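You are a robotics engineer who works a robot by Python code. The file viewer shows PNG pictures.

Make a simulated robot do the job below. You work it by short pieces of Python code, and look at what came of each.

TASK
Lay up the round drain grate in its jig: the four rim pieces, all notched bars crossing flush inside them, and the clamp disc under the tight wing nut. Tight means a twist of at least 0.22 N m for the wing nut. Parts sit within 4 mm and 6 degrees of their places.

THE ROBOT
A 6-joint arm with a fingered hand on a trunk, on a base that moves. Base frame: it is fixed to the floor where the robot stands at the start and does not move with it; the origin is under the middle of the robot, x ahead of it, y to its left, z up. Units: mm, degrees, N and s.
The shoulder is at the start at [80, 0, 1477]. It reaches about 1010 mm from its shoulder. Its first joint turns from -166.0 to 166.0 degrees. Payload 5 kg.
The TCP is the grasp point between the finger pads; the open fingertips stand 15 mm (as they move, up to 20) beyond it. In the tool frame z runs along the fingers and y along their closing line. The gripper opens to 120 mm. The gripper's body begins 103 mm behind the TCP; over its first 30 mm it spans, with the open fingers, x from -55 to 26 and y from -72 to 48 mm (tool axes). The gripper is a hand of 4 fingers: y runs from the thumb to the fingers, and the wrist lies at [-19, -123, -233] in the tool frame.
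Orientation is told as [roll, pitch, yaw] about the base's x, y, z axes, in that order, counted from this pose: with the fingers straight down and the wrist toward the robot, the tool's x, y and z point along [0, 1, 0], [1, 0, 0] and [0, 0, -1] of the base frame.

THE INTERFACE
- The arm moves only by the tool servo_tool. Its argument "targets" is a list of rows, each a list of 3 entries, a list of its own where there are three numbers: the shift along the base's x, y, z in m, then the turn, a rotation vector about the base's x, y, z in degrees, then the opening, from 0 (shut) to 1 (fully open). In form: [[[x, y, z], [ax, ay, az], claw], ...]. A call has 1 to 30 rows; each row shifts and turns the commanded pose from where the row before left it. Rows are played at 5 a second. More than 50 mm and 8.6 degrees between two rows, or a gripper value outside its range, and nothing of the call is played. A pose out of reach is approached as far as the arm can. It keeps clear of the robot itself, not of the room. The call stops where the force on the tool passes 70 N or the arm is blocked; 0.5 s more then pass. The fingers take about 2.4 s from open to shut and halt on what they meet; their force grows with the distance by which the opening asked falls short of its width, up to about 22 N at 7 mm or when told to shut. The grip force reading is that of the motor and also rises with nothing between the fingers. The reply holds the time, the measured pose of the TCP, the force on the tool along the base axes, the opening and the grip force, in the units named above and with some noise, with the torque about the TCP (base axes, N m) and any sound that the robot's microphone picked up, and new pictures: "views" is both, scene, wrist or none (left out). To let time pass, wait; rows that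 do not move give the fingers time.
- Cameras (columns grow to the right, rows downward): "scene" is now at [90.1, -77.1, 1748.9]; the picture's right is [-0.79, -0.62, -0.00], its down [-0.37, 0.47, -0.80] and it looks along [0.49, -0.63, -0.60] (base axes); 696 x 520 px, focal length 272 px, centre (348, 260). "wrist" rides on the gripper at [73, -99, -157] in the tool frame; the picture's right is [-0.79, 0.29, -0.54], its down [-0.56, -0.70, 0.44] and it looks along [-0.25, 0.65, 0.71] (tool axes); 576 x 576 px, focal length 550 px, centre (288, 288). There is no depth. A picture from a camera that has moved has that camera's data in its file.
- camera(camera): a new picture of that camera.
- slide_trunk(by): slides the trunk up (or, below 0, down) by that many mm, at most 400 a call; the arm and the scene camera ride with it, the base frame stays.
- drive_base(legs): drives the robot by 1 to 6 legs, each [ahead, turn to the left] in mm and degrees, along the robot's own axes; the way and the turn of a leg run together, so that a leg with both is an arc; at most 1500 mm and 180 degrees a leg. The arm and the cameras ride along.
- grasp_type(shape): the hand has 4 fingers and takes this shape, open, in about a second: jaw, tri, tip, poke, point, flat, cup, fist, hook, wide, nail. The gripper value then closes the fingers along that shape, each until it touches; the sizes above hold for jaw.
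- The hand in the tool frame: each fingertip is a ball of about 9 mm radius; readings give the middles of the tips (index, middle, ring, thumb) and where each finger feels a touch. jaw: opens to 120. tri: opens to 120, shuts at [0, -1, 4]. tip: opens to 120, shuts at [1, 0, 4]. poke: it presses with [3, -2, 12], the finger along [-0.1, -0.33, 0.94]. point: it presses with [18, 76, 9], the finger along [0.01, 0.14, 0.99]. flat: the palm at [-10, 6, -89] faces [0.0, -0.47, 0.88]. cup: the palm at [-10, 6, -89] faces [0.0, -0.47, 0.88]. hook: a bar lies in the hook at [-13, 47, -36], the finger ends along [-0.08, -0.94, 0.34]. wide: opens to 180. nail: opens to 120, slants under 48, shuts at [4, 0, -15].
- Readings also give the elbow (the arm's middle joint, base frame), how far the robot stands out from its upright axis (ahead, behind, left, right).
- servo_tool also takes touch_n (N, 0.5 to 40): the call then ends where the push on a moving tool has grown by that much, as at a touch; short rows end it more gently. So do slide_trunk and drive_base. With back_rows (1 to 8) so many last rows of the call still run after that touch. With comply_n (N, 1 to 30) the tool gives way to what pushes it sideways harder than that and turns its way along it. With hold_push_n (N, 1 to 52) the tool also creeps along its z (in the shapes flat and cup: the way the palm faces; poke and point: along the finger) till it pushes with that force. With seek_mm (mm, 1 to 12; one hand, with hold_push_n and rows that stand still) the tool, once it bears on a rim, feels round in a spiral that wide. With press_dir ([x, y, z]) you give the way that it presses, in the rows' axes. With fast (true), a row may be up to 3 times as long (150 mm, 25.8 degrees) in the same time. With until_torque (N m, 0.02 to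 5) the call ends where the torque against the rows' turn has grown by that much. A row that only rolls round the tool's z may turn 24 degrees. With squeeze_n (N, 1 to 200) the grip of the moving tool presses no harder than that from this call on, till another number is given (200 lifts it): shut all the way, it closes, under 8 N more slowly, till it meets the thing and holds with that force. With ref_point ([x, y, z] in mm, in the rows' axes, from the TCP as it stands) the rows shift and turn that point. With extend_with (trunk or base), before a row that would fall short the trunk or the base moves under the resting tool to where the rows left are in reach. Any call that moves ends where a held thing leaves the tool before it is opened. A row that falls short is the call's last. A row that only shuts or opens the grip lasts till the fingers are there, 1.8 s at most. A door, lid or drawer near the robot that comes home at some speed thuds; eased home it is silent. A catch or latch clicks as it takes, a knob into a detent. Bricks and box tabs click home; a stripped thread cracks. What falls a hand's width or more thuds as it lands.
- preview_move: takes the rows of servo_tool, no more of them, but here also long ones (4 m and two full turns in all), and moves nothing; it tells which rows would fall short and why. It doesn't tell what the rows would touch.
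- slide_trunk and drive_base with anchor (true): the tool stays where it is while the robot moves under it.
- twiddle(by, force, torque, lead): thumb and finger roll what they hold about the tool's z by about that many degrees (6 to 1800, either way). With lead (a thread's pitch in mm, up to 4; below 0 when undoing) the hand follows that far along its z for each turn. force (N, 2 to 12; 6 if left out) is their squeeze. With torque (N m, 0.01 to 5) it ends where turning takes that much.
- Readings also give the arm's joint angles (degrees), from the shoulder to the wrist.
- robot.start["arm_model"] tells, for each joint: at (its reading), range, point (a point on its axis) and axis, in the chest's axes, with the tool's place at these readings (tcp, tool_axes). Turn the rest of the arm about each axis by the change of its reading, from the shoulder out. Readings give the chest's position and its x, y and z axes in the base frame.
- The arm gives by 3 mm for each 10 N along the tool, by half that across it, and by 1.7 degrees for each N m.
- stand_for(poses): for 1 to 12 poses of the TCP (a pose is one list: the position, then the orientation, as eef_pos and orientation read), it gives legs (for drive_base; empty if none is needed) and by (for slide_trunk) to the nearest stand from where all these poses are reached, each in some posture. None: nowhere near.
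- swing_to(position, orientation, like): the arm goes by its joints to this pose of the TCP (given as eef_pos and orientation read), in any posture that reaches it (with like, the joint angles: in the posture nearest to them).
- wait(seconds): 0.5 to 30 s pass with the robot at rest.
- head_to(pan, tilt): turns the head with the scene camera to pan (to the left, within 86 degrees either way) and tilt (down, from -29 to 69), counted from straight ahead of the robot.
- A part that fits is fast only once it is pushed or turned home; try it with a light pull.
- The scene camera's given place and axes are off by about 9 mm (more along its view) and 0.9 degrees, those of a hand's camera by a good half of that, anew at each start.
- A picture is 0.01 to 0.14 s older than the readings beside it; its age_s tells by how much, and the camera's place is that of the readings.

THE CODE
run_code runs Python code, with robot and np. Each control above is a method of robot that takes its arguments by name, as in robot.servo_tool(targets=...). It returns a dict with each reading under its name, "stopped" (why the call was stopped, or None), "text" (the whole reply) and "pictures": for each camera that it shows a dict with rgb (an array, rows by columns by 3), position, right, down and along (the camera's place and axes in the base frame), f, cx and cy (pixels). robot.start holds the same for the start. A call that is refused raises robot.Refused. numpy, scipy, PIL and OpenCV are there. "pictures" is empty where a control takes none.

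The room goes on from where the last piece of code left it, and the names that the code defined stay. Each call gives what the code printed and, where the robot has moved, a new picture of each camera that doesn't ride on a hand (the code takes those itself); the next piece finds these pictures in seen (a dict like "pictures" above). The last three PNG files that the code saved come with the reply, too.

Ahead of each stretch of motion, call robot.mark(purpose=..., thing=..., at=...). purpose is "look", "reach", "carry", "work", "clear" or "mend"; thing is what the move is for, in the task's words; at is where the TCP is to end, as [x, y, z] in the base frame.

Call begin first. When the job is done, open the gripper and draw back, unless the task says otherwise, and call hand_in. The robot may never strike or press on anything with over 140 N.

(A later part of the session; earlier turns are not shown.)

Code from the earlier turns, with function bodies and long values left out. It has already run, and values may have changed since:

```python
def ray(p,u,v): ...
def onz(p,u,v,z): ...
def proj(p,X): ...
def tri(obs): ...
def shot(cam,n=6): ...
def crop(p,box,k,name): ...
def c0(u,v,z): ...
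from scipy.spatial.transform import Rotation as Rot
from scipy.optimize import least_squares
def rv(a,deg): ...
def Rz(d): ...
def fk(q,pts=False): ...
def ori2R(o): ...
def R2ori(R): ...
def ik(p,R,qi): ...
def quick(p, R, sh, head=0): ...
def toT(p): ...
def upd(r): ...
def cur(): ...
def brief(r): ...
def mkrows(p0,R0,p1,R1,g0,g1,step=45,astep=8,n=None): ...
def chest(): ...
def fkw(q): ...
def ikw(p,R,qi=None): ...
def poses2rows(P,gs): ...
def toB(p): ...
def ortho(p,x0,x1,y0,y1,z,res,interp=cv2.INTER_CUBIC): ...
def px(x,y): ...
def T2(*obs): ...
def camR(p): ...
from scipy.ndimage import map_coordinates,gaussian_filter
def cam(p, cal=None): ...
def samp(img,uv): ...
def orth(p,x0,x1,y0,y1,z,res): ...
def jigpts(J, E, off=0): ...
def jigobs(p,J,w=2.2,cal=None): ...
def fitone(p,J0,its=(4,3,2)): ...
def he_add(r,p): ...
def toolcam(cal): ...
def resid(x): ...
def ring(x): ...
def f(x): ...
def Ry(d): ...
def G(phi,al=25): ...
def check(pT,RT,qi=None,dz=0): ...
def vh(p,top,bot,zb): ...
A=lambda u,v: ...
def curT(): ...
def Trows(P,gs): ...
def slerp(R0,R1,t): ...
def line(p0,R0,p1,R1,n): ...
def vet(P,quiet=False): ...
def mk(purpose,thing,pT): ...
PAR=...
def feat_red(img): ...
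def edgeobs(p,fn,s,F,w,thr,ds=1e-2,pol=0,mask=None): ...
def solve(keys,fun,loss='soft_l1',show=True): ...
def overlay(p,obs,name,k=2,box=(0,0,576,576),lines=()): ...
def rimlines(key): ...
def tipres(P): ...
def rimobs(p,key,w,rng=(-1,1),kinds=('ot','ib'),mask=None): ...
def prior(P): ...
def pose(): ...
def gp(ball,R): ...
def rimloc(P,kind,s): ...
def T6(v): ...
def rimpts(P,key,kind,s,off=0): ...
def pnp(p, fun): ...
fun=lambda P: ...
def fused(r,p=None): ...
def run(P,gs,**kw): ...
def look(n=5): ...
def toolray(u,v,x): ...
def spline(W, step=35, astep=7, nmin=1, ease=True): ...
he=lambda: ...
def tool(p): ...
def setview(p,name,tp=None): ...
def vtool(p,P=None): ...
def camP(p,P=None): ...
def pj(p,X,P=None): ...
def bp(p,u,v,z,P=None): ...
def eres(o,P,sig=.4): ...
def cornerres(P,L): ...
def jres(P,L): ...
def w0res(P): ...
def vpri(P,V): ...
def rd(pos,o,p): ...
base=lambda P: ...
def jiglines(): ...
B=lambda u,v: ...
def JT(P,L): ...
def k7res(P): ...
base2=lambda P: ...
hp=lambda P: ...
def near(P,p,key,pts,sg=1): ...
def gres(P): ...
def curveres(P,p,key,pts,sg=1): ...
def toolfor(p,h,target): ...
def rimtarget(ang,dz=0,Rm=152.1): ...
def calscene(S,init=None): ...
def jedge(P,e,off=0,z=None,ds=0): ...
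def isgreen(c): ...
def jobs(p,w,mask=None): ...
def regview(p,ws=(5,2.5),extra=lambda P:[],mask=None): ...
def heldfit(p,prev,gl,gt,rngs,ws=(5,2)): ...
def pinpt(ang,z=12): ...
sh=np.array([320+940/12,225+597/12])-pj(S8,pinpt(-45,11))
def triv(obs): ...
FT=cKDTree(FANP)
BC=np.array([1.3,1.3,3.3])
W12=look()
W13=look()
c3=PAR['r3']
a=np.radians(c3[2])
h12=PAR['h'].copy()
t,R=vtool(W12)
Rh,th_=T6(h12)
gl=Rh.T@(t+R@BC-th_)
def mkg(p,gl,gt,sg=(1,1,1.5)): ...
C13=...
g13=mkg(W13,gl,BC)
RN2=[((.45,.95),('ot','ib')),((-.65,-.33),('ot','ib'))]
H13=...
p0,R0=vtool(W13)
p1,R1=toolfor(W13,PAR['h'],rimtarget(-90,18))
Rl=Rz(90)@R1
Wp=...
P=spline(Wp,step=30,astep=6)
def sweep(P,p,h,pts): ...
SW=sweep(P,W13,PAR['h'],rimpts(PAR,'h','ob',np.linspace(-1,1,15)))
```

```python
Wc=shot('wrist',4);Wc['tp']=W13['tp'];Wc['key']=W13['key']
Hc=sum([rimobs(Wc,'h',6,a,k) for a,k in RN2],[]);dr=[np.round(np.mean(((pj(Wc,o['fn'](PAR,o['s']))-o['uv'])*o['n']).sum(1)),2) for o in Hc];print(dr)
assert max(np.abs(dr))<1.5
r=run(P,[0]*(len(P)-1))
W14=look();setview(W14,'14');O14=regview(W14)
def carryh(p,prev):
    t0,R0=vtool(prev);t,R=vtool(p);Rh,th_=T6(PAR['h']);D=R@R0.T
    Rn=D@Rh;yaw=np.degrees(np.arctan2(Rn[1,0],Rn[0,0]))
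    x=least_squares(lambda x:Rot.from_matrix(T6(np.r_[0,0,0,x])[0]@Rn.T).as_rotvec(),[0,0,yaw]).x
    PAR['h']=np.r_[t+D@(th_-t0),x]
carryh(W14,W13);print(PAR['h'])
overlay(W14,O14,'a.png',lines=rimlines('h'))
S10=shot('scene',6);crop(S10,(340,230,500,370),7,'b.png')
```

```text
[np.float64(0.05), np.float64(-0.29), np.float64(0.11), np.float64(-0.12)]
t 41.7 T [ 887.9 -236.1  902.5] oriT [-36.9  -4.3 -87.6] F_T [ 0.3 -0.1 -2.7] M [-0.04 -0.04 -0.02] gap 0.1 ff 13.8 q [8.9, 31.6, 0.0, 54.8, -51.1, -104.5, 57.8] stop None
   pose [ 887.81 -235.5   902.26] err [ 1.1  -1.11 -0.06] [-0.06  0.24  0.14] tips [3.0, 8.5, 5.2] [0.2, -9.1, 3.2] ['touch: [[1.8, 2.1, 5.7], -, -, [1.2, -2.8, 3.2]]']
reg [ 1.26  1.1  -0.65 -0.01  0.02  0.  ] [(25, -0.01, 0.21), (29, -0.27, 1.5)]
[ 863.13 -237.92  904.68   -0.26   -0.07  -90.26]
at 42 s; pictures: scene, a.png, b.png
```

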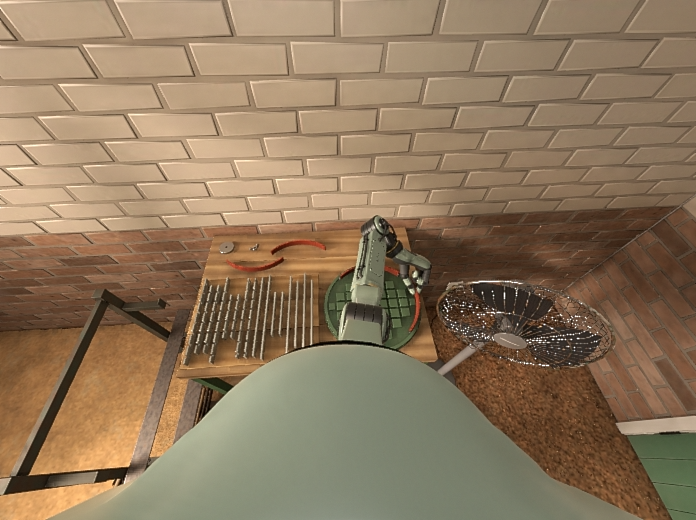

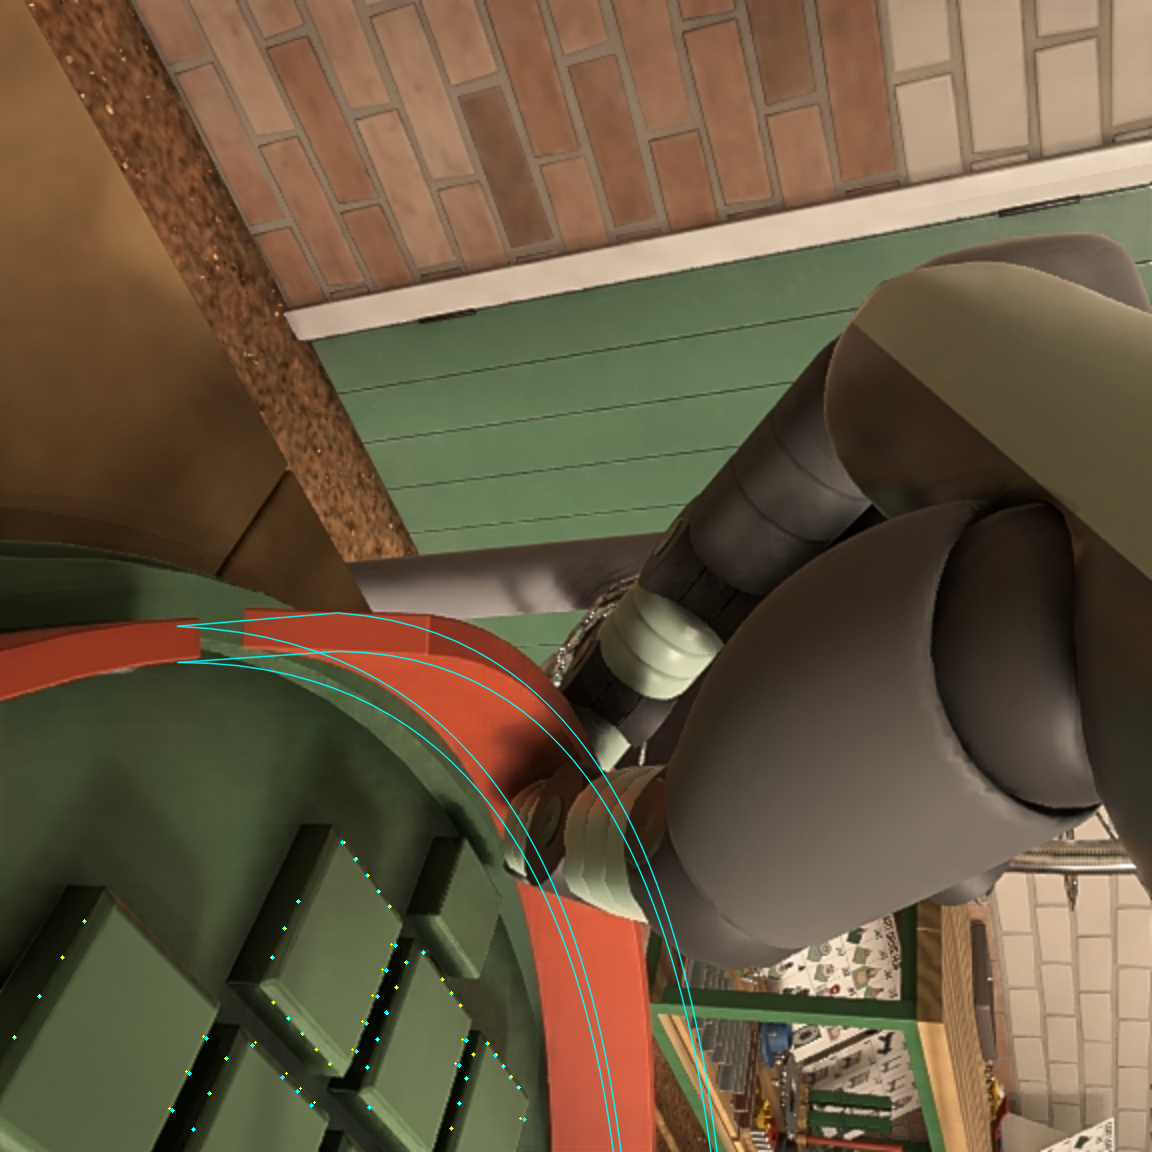

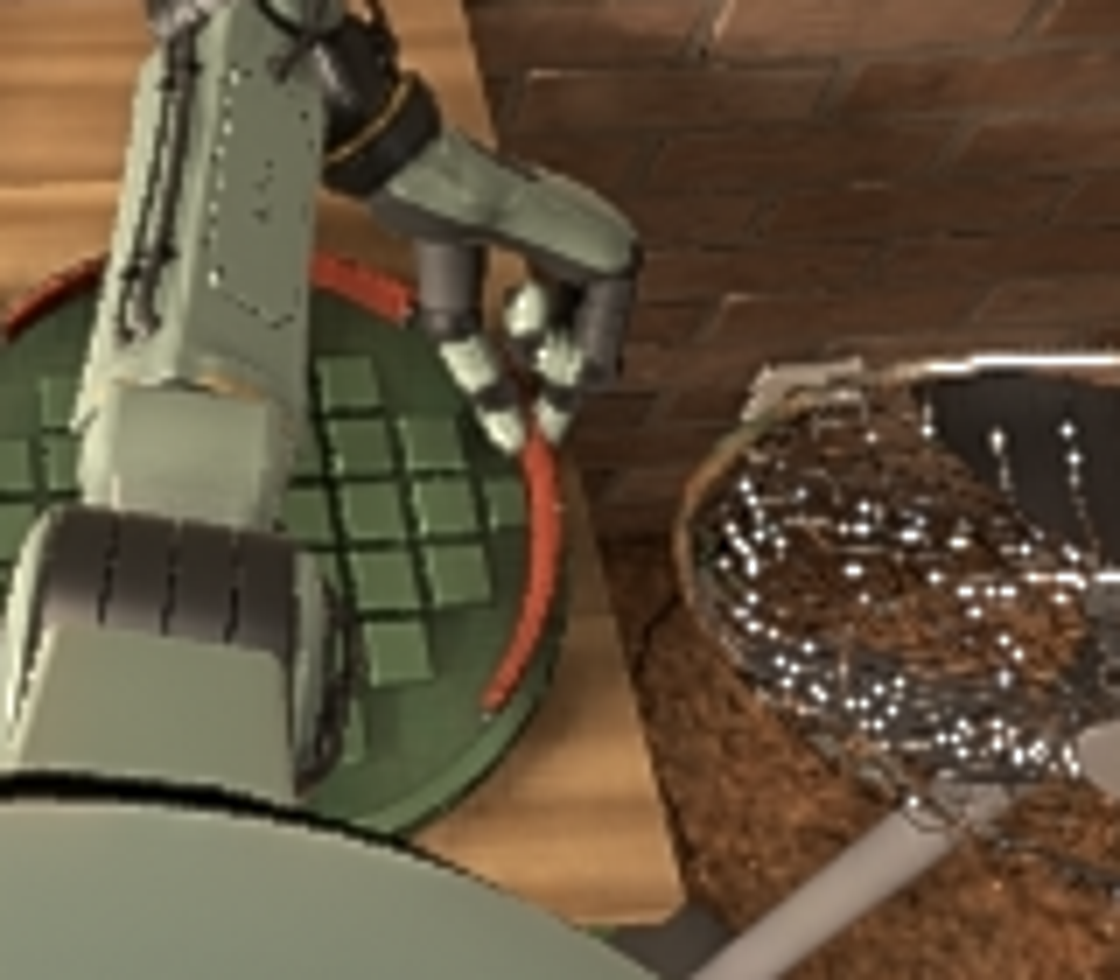

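```python
C14=[(W14,'h','e+i',1,(214.3,327.7),.8),(W14,'h','e+o',1,(214.3,307.3),.8),(W14,'h','e+i',0,(122,323),.8),(W14,'h','e+o',0,(122.3,304.3),.8)]
g14=mkg(W14,gl,BC,(1,1.5,2))
solve(['h'],lambda P:cornerres(P,C14)+g14(P)+curveres(P,W14,'h',{'ib':[(523,900),(546,1030),(552,1140)],'ot':[(646,940),(654,1100),(500,645),(560,695)]}))
for w in(3,2):
    H14=sum([rimobs(W14,'h',w,a,k) for a,k in [((.45,.85),('ot','ib')),((-.55,-.3),('ot','ib'))]],[]);solve(['h'],lambda P:cornerres(P,C14)+[eres(o,P) for o in H14]+g14(P),show=w==2)
print(g14(PAR),np.round(cornerres(PAR,C14),1).tolist(),rimpts(PAR,'h','ib',[-1,0,1]),rimpts(PAR,'h','ob',[-1,0,1]),pinpt(-135),pinpt(-45))
overlay(W14,H14,'a.png',k=3,box=(40,260,420,576),lines=rimlines('h'))
S10['cx']+=sh[0];S10['cy']+=sh[1]
overlay(S10,[],'b.png',k=14,box=(380,270,440,350),lines=rimlines('h')+jiglines())
```

```text
h [ 862.34 -236.73  901.9     7.72   -0.19  -90.82] +- [0.75 1.47 0.7  0.2  0.53 0.68]
cost 5.323060052805218 18
h [ 865.14 -230.94  905.19    8.32   -1.27  -91.82] +- [0.46 0.72 0.42 0.11 0.32 0.28]
cost 44.083419008636234 250
[array([ 6.42, -2.04, -2.15])] [[1.4, 1.9], [3.5, 1.5], [-2.2, -0.7], [-0.2, -1.9]] [[ 768.2  -184.81  865.15]
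 [ 868.73 -229.27  880.97]
 [ 972.03 -190.96  894.96]] [[ 764.91 -188.06  864.76]
 [ 868.57 -233.91  881.07]
 [ 975.09 -194.41  895.5 ]] [ 753.45 -192.62  874.83] [ 968.69 -194.13  874.83]
at 42 s; pictures: a.png, b.png
```

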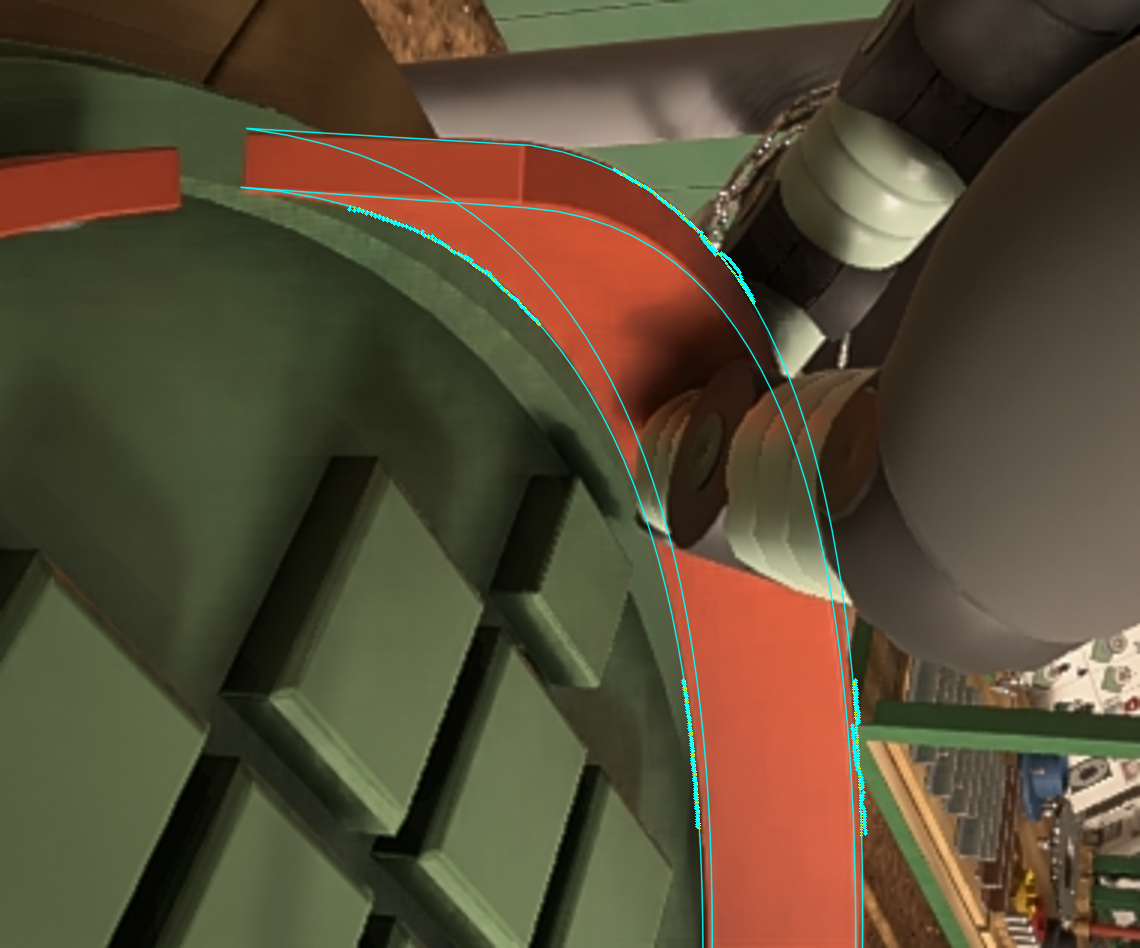

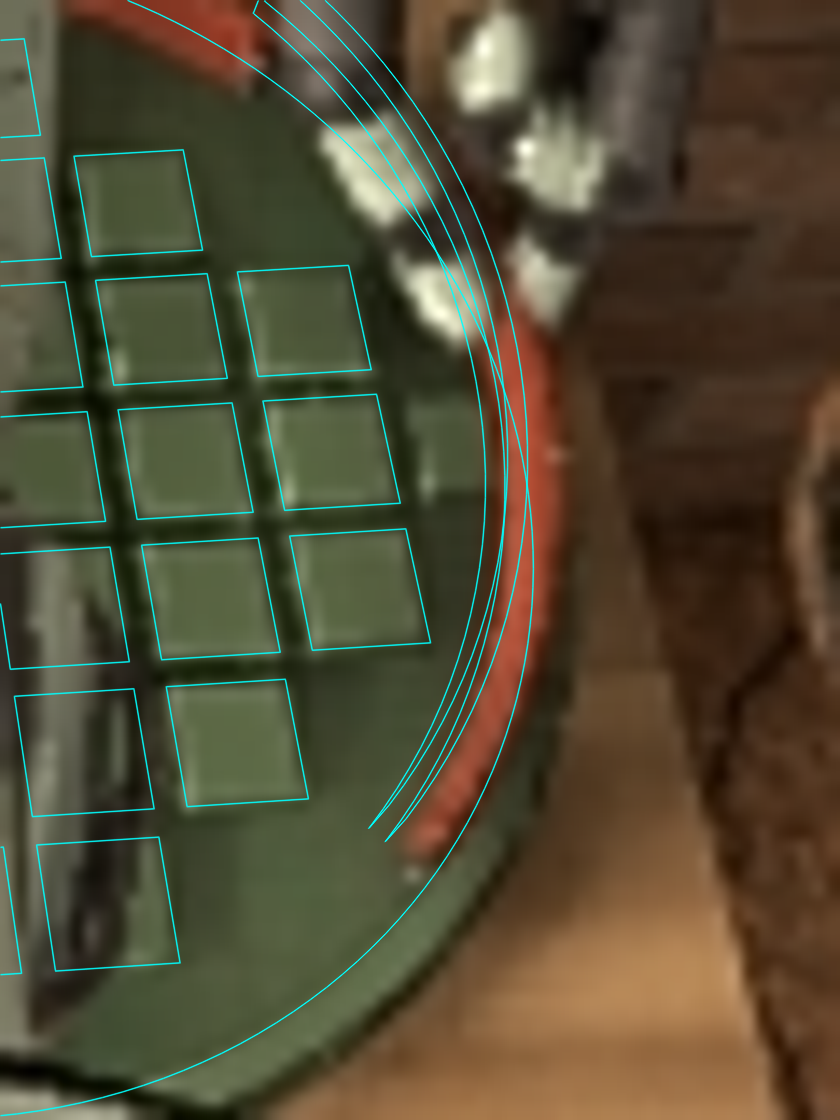

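```python
def edgeobs(p,fn,s,F,w,thr,ds=1e-2,pol=0,mask=None):
    s=np.asarray(s,float)
    uv=pj(p,fn(PAR,s));t=pj(p,fn(PAR,s+ds))-uv;t/=np.linalg.norm(t,axis=1)[:,None];n=np.stack([-t[:,1],t[:,0]],-1)
    offs=np.arange(-w-2,w+2.01,.2)
    pr=np.mean([samp(F,uv[:,None]+n[:,None]*offs[None,:,None]+k*t[:,None]) for k in(-1.5,-.5,.5,1.5)],0)
    g=np.gradient(gaussian_filter(pr,(0,3,0),mode='nearest'),.2,axis=1);g=np.linalg.norm(g,axis=2) if pol==0 else g.sum(2)*pol
    g[:,:10]=0;g[:,-10:]=0
    k=g.argmax(1);i=np.arange(len(s));kk=np.clip(k,1,len(offs)-2)
    den=g[i,kk-1]-2*g[i,kk]+g[i,kk+1];sub=np.where(den<0,.5*(g[i,kk-1]-g[i,kk+1])/np.where(den<0,den,-1),0)
    q=uv+n*(offs[k]+sub*.2)[:,None]
    H,W=F.shape[:2]
    ok=(k>10)&(k<len(offs)-11)&(g[i,k]>thr)&(q>3).all(1)&(q[:,0]<W-3)&(q[:,1]<H-3)
    if mask is not None: ok&=samp(mask[...,None].astype(float),q)[:,0]>.99
    return dict(p=p,fn=fn,s=s[ok],uv=q[ok],n=n[ok])
def rimobs(p,key,w,rng=(-1,1),kinds=('ot','ib'),mask=None):
    F=p['rgb'].astype(float)*[.7,1,.5];return [edgeobs(p,(lambda P,s,k=k,key=key:rimpts(P,key,k,s)),np.linspace(rng[0],rng[1],40),F,w,5,mask=mask) for k in kinds]
PAR['h']=np.array([862.34,-236.73,901.9,7.72,-0.19,-90.82])
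for w in(3,2):
    H14=sum([rimobs(W14,'h',w,a,k) for a,k in [((.45,.85),('ot','ib')),((-.55,-.3),('ot','ib'))]],[]);solve(['h'],lambda P:cornerres(P,C14)+[eres(o,P,.7) for o in H14]+g14(P),show=w==2)
print(g14(PAR),np.round(cornerres(PAR,C14),1).tolist(),rimpts(PAR,'h','ib',[-1,0,1]),rimpts(PAR,'h','ob',[-1,0,1]))
overlay(S10,[],'b.png',k=14,box=(380,270,440,350),lines=rimlines('h'))
t,R=vtool(W14);Rt,tt=T6(rimtarget(-90));print('grip now',t+R@BC,'grip target',tt+Rt@gl)
```

```text
h [ 863.19 -236.    902.29    7.76    0.28  -90.77] +- [0.49 0.81 0.47 0.11 0.38 0.3 ]
cost 3.876757011218108 166
[array([ 1.98, -0.52, -0.69])] [[-0.4, -0.5], [0.9, -0.0], [-0.7, 0.7], [0.5, 0.3]] [[ 764.98 -190.78  864.38]
 [ 866.52 -233.61  878.1 ]
 [ 969.16 -193.6   892.22]] [[ 761.75 -194.09  863.93]
 [ 866.46 -238.24  878.08]
 [ 972.29 -197.    892.64]]
grip now [ 888.19 -235.99  898.3 ] grip target [ 885.79 -235.73  881.31]
at 42 s; pictures: b.png
```

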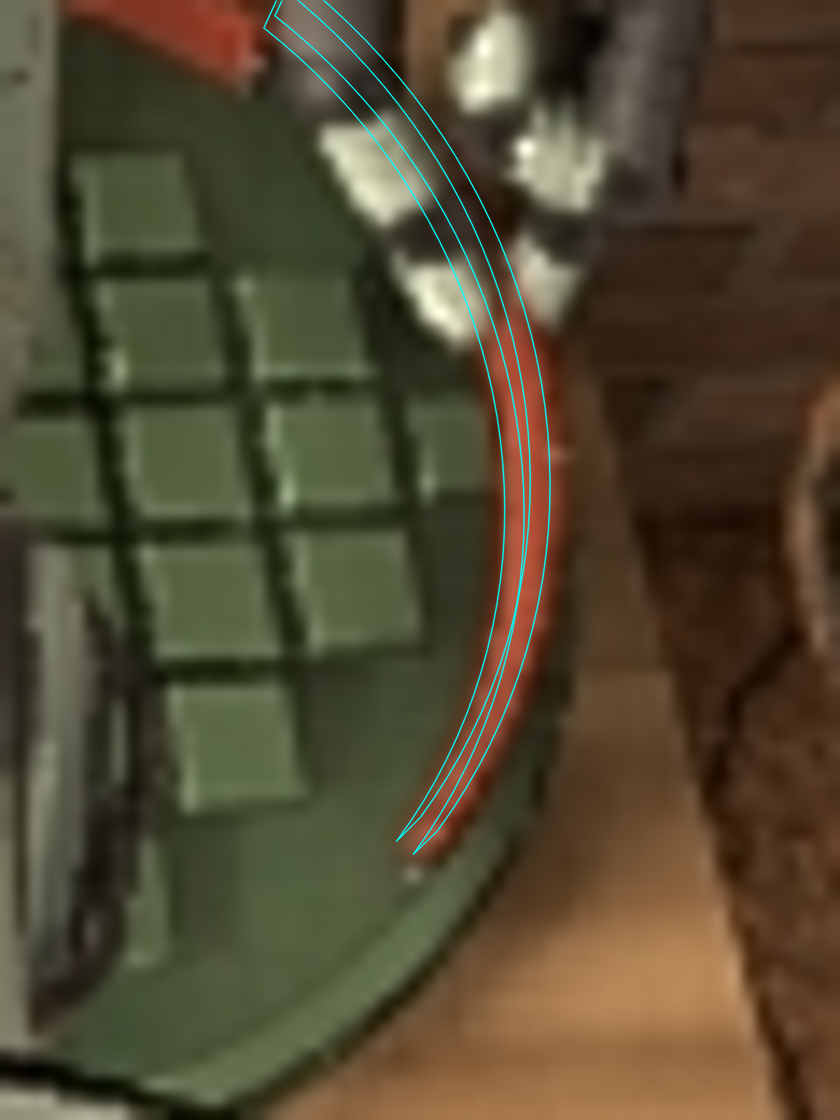

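```python
p0,R0=vtool(W14);pm=p0+[-2.2,-.3,-4];p1=p0+[-2.2,-.3,-20]
P=[(p0,R0),(pm,R0)]+line(pm,R0,p1,R0,5)
r=run(P,[0]*(len(P)-1),touch_n=6)
W15=look();setview(W15,'15');O15=regview(W15)
t,R=vtool(W15);print('grip',t+R@BC)
PAR['h']=rimtarget(-90)
overlay(W15,O15,'a.png',k=3,box=(0,260,420,576),lines=rimlines('h'))
```

```text
t 43.2 T [ 886.6 -235.3  892.5] oriT [-37.   -4.5 -87.5] F_T [ 0.1  0.4 -1.3] M [-0.03  0.02  0.02] gap 0.0 ff 14.0 q [8.8, 31.8, 0.0, 52.7, -50.8, -103.4, 59.3] stop stopped in row 5: the force on the tool changed by as much as was asked; the commanded pose now lies on the row's line, as far along as the tool got
   pose [ 886.48 -234.82  892.56] err [-0.39 -0.12 10.95] [-0.13  0.07  0.06] tips [2.6, 8.8, 5.0] [-1.1, -8.2, 3.1] ['touch: [[1.6, 3.4, 4.6], -, -, [0.1, -2.1, 2.8]]', "stopped in row 5: the force on the tool changed by as much as was asked; the commanded pose now lies on the row's line, as far along as the tool got"]
reg [ 0.99  0.69 -0.96  0.02  0.02 -0.06] [(19, 0.07, 0.34), (23, 0.2, 1.14)]
grip [ 886.59 -235.73  888.29]
at 43 s; pictures: scene, a.png
```

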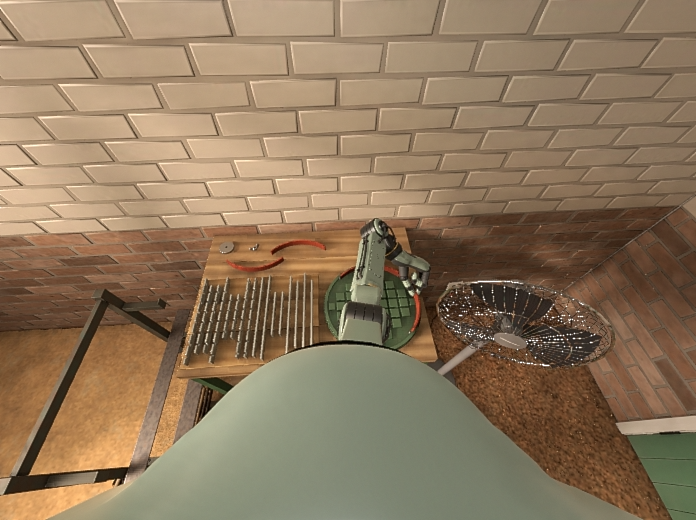

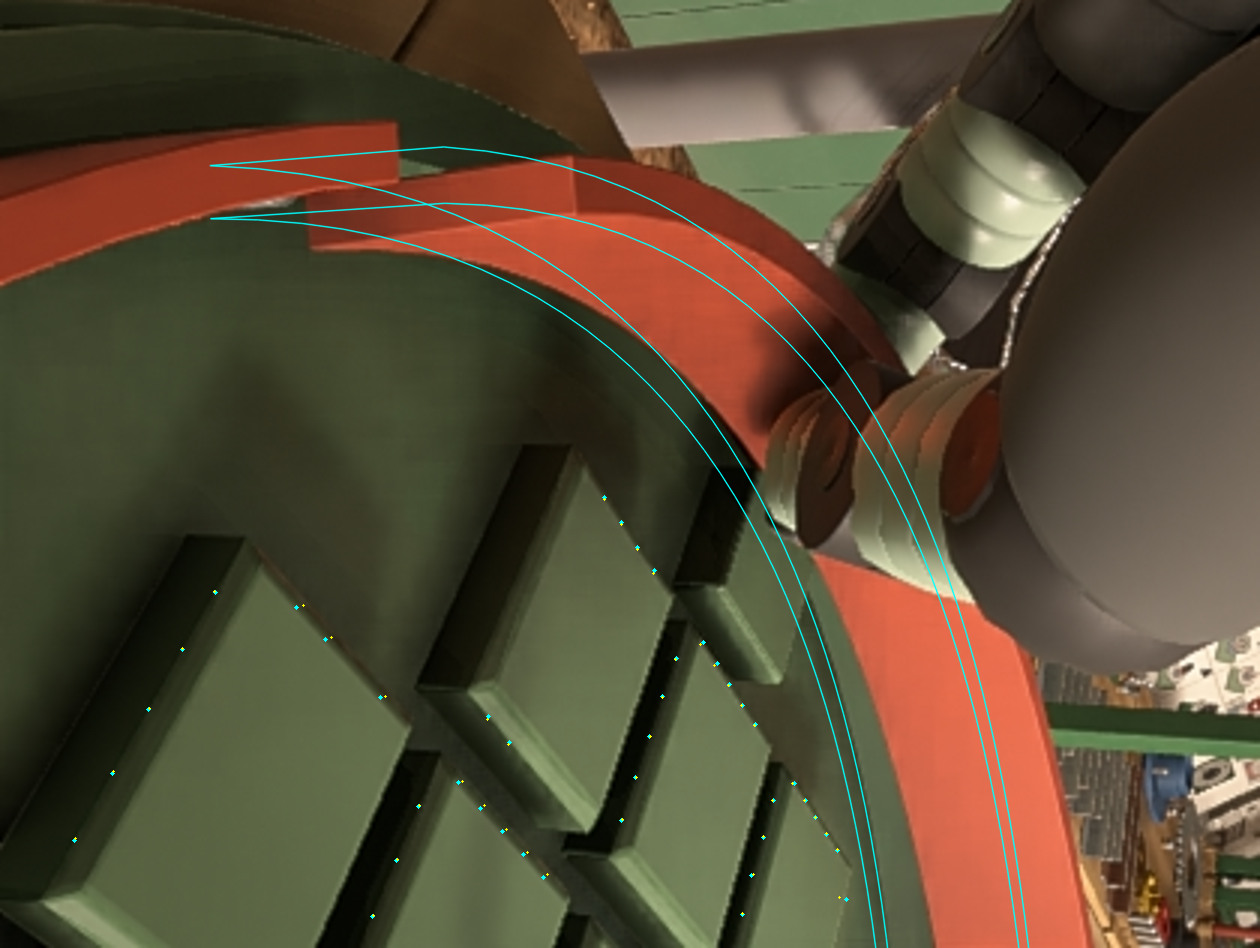

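```python
Q=lambda u,v:(u/3,260+v/3)
C15=[(W15,'h','e+i',1,Q(576,213),.8),(W15,'h','e+o',1,Q(573,156),.8),(W15,'h','e+i',0,Q(311,251),.8)]
g15=mkg(W15,gl,BC,(1,1.5,2));PAR['h']=rimtarget(-90,7)
q2=lambda L:[tuple(2*np.array(Q(*a))) for a in L]
solve(['h'],lambda P:cornerres(P,C15)+g15(P)+curveres(P,W15,'h',{'ib':q2([(830,580),(900,780),(932,930),(520,275),(650,345)]),'ot':q2([(1038,670),(1083,900),(720,192),(830,270)])}))
for w in(3,2):
    H15=sum([rimobs(W15,'h',w,a,k) for a,k in [((.45,.85),('ot','ib')),((-.55,-.3),('ot','ib'))]],[]);solve(['h'],lambda P:cornerres(P,C15)+[eres(o,P,.7) for o in H15]+g15(P),show=w==2)
def rimrep():
    for k in('ib','ob'):
        X=rimpts(PAR,'h',k,[-1,-.5,0,.5,1]);d=X[:,:2]-PAR['J'][:2];print(k,'R',np.hypot(*d.T),'ang',np.degrees(np.arctan2(d[:,1],d[:,0]))-PAR['J'][3],'z',X[:,2])
print(g15(PAR));rimrep()
S11=shot('scene',6);S11['cx']+=sh[0];S11['cy']+=sh[1]
overlay(S11,[],'b.png',k=14,box=(380,270,440,350),lines=rimlines('h')+jiglines()[-1:])
overlay(W15,H15,'a.png',k=3,box=(0,260,420,576),lines=rimlines('h'))
```

```text
h [ 861.71 -239.06  895.2     0.41    5.62  -88.59] +- [0.69 0.98 0.75 0.21 0.61 0.46]
cost 3.4721856760773084 18
h [ 861.65 -241.05  893.37    0.56    6.88  -87.84] +- [0.56 1.08 0.8  0.13 0.57 0.43]
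cost 17.199793583018618 160
[array([-1.43,  0.03,  0.07])]
ib R [153.89 152.16 150.07 147.93 145.98] ang [-132.46 -111.2   -89.65  -67.79  -45.68] z [873.35 870.14 869.4  871.22 875.36]
ob R [158.51 156.77 154.67 152.54 150.6 ] ang [-132.43 -111.15  -89.58  -67.72  -45.61] z [872.92 869.61 868.84 870.72 874.99]
at 43 s; pictures: b.png, a.png
```

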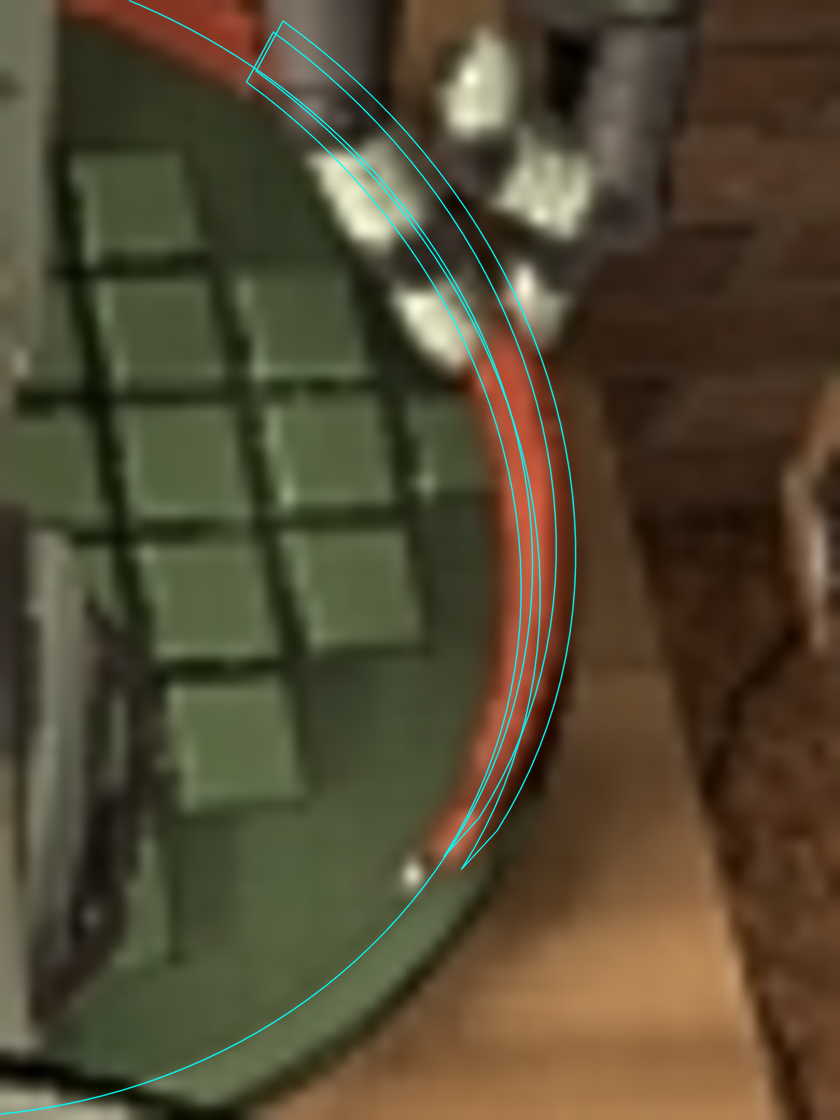

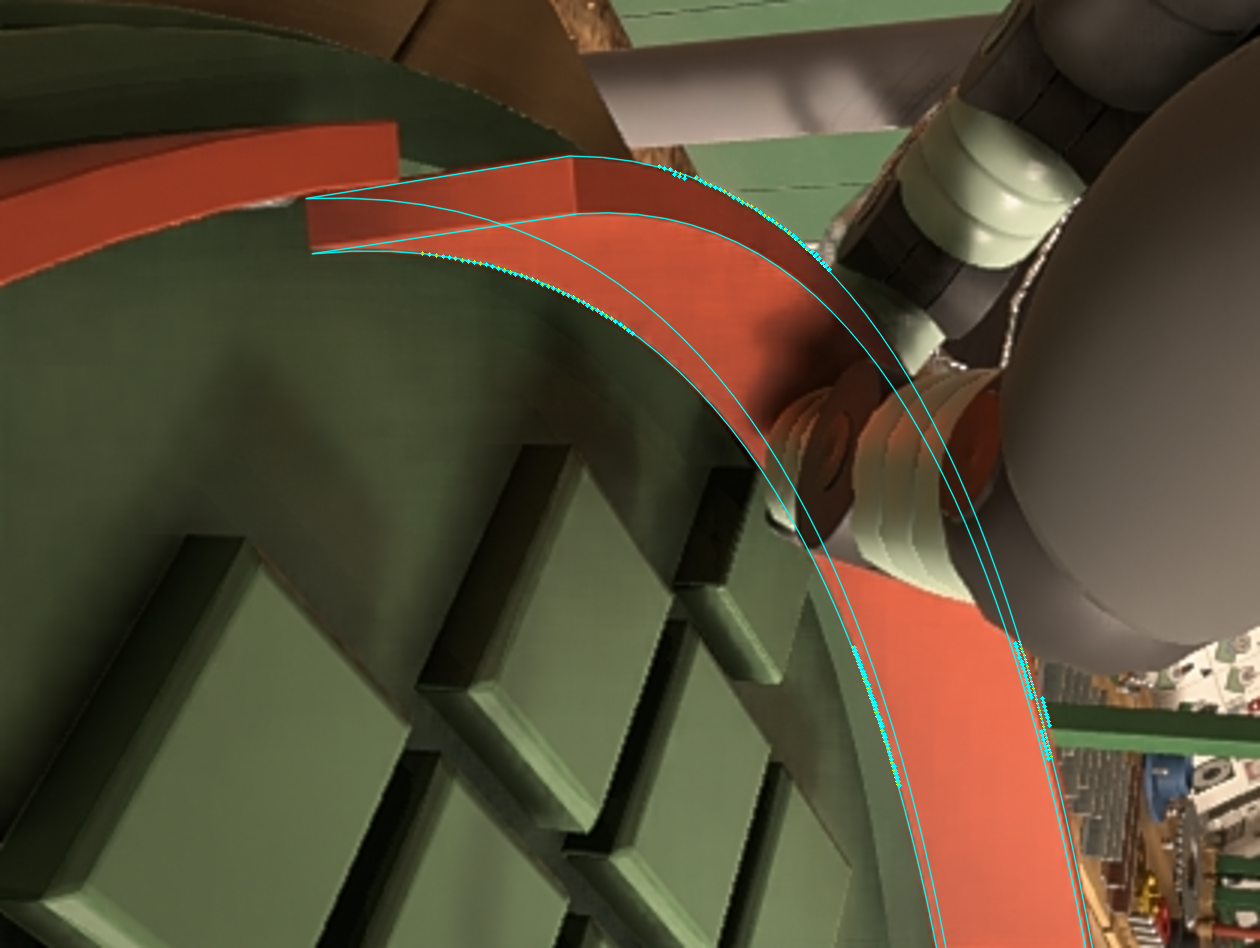

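```python
hh=np.array([861.7,-240.2,894.2,.5,6.3,-88.1])
pm,R1=toolfor(W15,hh,rimtarget(-90,7.5,151.8)+[0,0,0,1,1,0]);p0,R0=vtool(W15);print(pm-p0)
p1=pm+[0,0,-11]
P=[(p0,R0)]+line(p0,R0,pm,R1,2)+line(pm,R1,p1,R1,4);vet(P)
r=run(P,[0]*(len(P)-1),touch_n=6)
W16=look();setview(W16,'16');O16=regview(W16)
t,R=vtool(W16);print('grip',t+R@BC)
PAR['h']=rimtarget(-90)
overlay(W16,O16,'a.png',k=3,box=(0,260,420,576),lines=rimlines('h'))
```

```text
[-0.69  1.34  0.32]
vet: joint margin 11 fan 50 ikerr 0.0
t 44.8 T [ 885.6 -233.   892.4] oriT [-36.   -9.3 -89.8] F_T [ 0.4  0.6 -1.3] M [-0.   -0.02 -0.02] gap 0.0 ff 13.8 q [7.5, 32.1, 0.0, 50.2, -53.7, -104.0, 65.3] stop stopped in row 5: the force on the tool changed by as much as was asked; the commanded pose now lies on the row's line, as far along as the tool got
   pose [ 885.71 -232.7   892.27] err [-1.07  0.09 11.35] [ 0.29 -0.49  0.26] tips [2.6, 8.8, 5.0] [0.1, -9.2, 3.5] ['touch: [[2.6, 2.8, 5.1], -, -, [1.3, -2.4, 4.0]]', "stopped in row 5: the force on the tool changed by as much as was asked; the commanded pose now lies on the row's line, as far along as the tool got"]
reg [ 1.07  0.78 -0.4   0.01  0.07 -0.06] [(21, 0.03, 0.21), (21, 0.39, 1.16)]
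grip [ 885.89 -233.77  888.7 ]
at 45 s; pictures: scene, a.png
```

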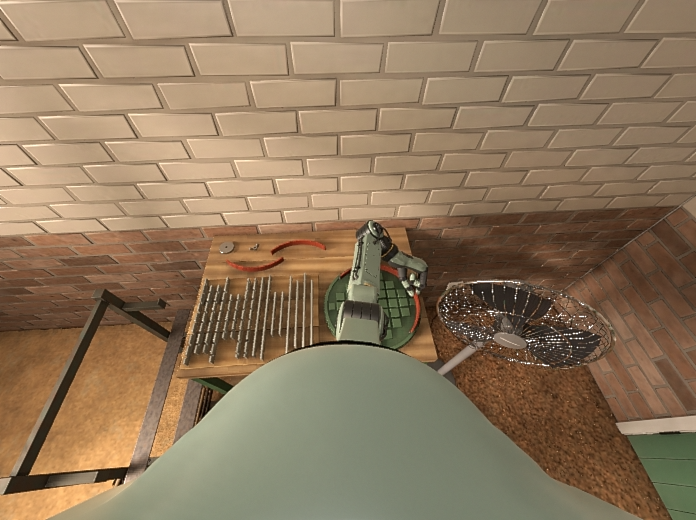

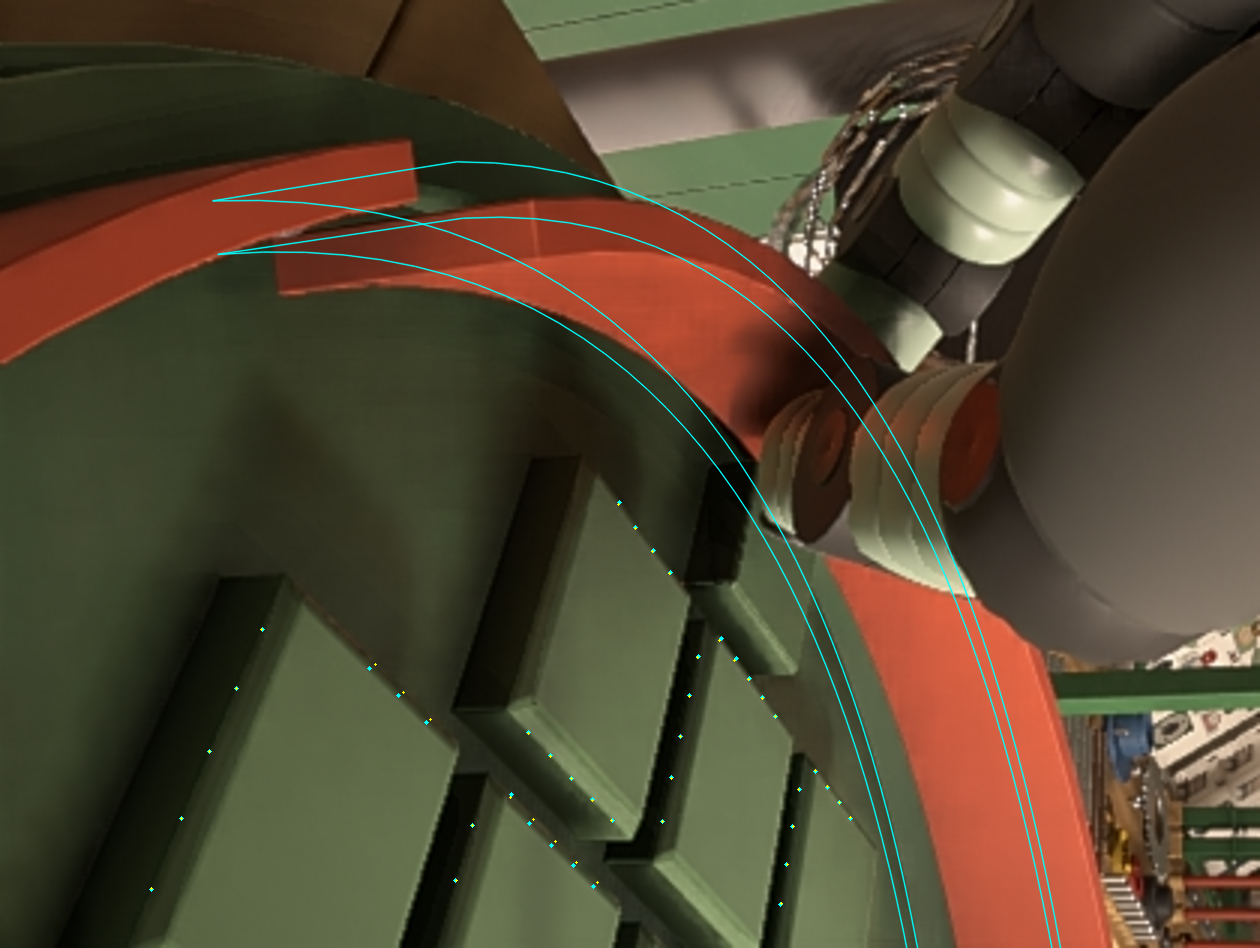

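```python
C16=[(W16,'h','e+i',1,Q(539,258),.8),(W16,'h','e+o',1,Q(533,201),.8),(W16,'h','e+i',0,Q(280,295),.8)]
g16=mkg(W16,gl,BC,(1,1.5,2));PAR['h']=rimtarget(-90,7)
solve(['h'],lambda P:cornerres(P,C16)+g16(P)+curveres(P,W16,'h',{'ib':q2([(840,580),(920,780),(954,930),(520,305),(650,362)]),'ot':q2([(1053,680),(1104,900),(720,222),(830,285)])},.7))
print(g16(PAR));rimrep()
S12=shot('scene',6);S12['cx']+=sh[0];S12['cy']+=sh[1]
overlay(S12,[],'b.png',k=14,box=(380,270,440,350),lines=rimlines('h')+jiglines()[-1:])
overlay(W16,[],'a.png',k=3,box=(0,260,420,576),lines=rimlines('h'))
```

```text
h [ 861.45 -236.    895.9    -0.15   -0.09  -88.58] +- [0.65 1.02 0.68 0.18 0.55 0.39]
cost 5.412079729414891 18
[array([ 0.65, -0.34, -0.59])]
ib R [151.1  149.59 147.97 146.47 145.33] ang [-133.37 -111.69  -89.79  -67.65  -45.3 ] z [871.68 871.6  871.47 871.3  871.13]
ob R [155.74 154.23 152.61 151.11 149.97] ang [-133.33 -111.65  -89.74  -67.61  -45.27] z [871.69 871.61 871.48 871.31 871.12]
at 45 s; pictures: b.png, a.png
```

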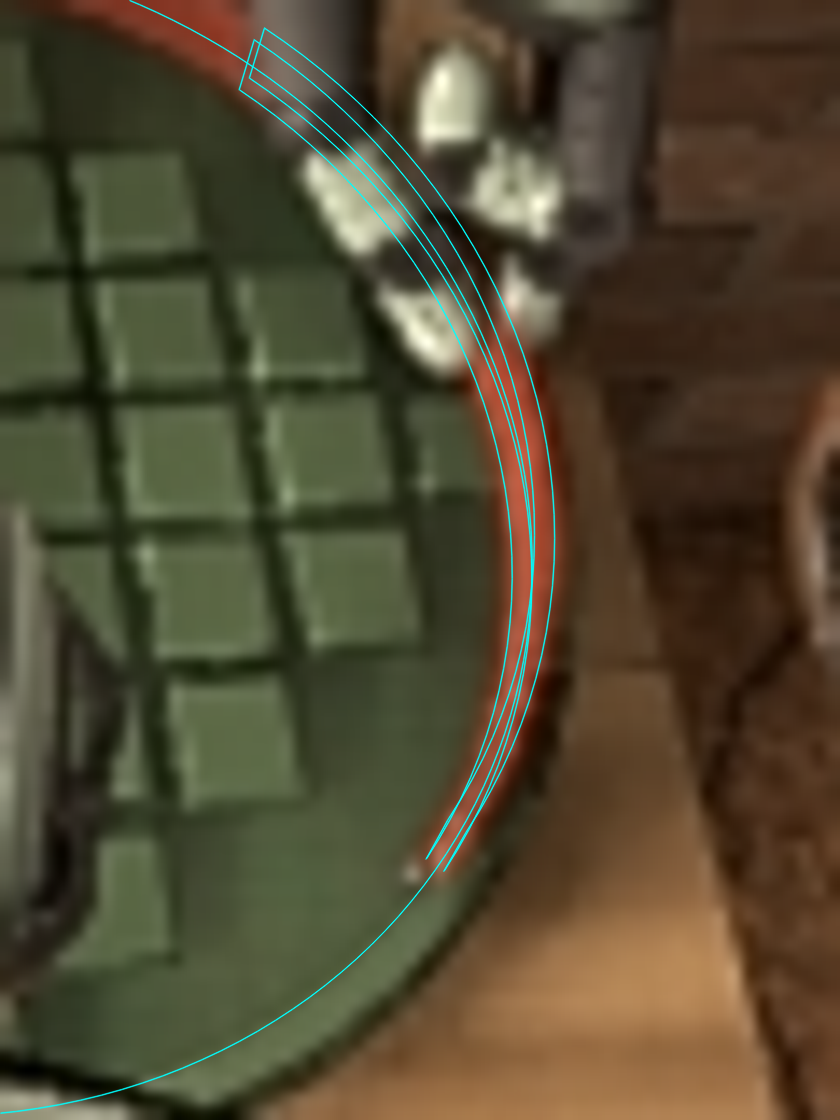

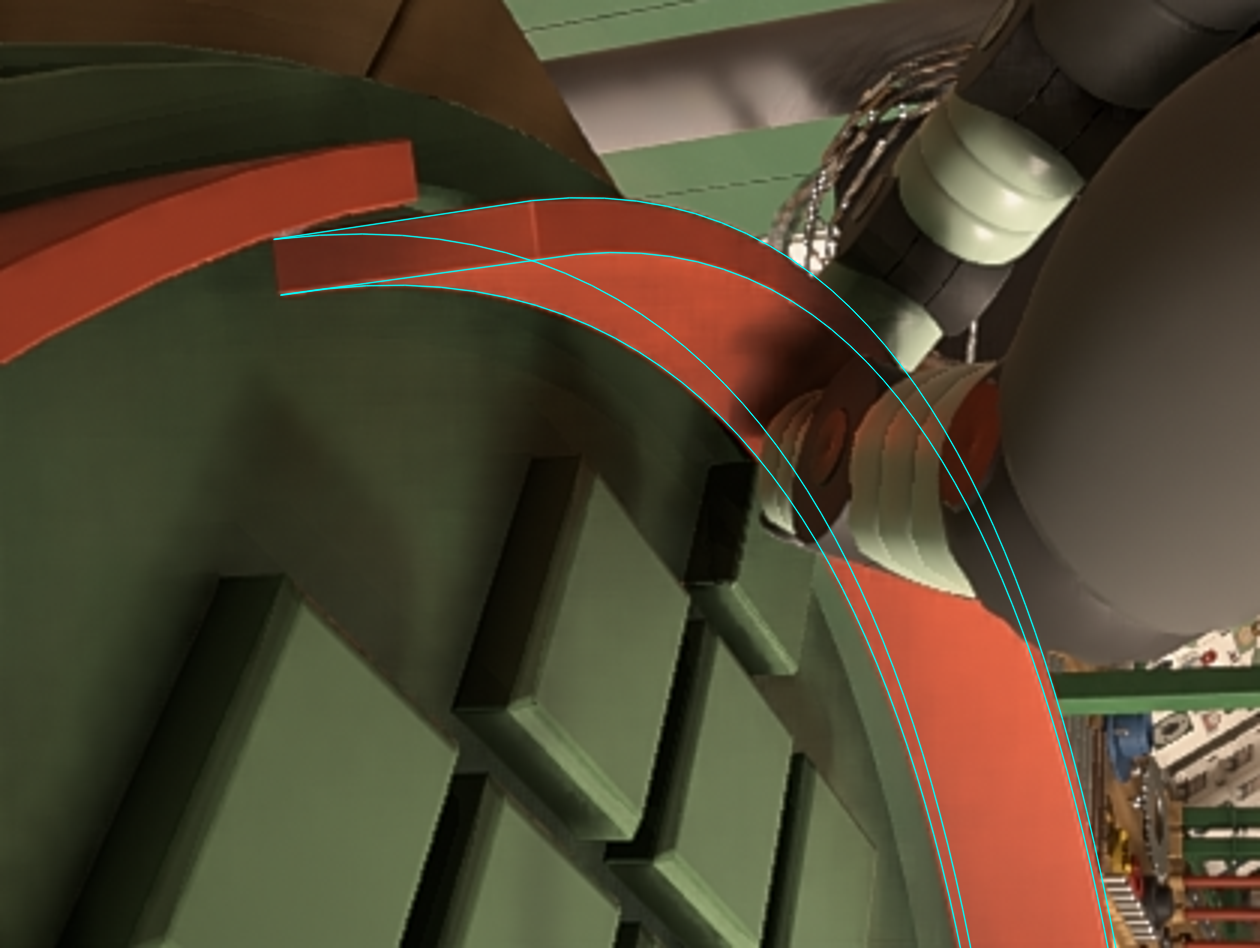

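```python
p0,R0=vtool(W16);g0=p0+R0@BC
def gpose(g,R): return (g-R@BC,R)
Ra=Rz(-2.5)@Ry(2)@R0;Rb=Ry(-3)@Rz(-1.5)@R0
print(Ra@[-100,0,0]-R0@[-100,0,0],Rb@[-100,0,0]-R0@[-100,0,0])
P=[(p0,R0),gpose(g0+[-.5,-1,3.5],Ra),gpose(g0+[-1,-1.7,4],Ra),gpose(g0+[-1,-1.7,3],Rb),gpose(g0+[-1,-1.7,2],Rb)]
r=run(P,[0]*(len(P)-1))
W17=look();setview(W17,'17');O17=regview(W17)
t,R=vtool(W17);print('grip',t+R@BC)
PAR['h']=rimtarget(-90,8)
overlay(W17,O17,'a.png',k=3,box=(0,260,420,576),lines=rimlines('h'))
```

```text
[2.57 3.42 2.78] [-2.66  2.11 -4.29]
t 45.8 T [ 883.9 -235.   894.5] oriT [-33.1  -9.5 -92.1] F_T [-0.2  0.4 -1.2] M [-0.01  0.02  0.  ] gap 0.0 ff 14.5 q [8.1, 30.5, 0.0, 54.2, -52.8, -104.7, 66.2] stop None
   pose [ 883.68 -234.49  894.19] err [-1.98 -0.85  0.28] [-0.15  0.18 -0.24] tips [3.4, 8.6, 5.1] [0.1, -9.2, 3.5] ['touch: [[1.9, 1.7, 5.0], -, -, [1.0, -2.1, 3.7]]']
reg [ 0.02  0.42 -0.35  0.01 -0.02  0.01] [(21, -0.03, 0.24), (30, -0.46, 1.6)]
grip [ 882.91 -235.9   890.64]
at 46 s; pictures: scene, a.png
```

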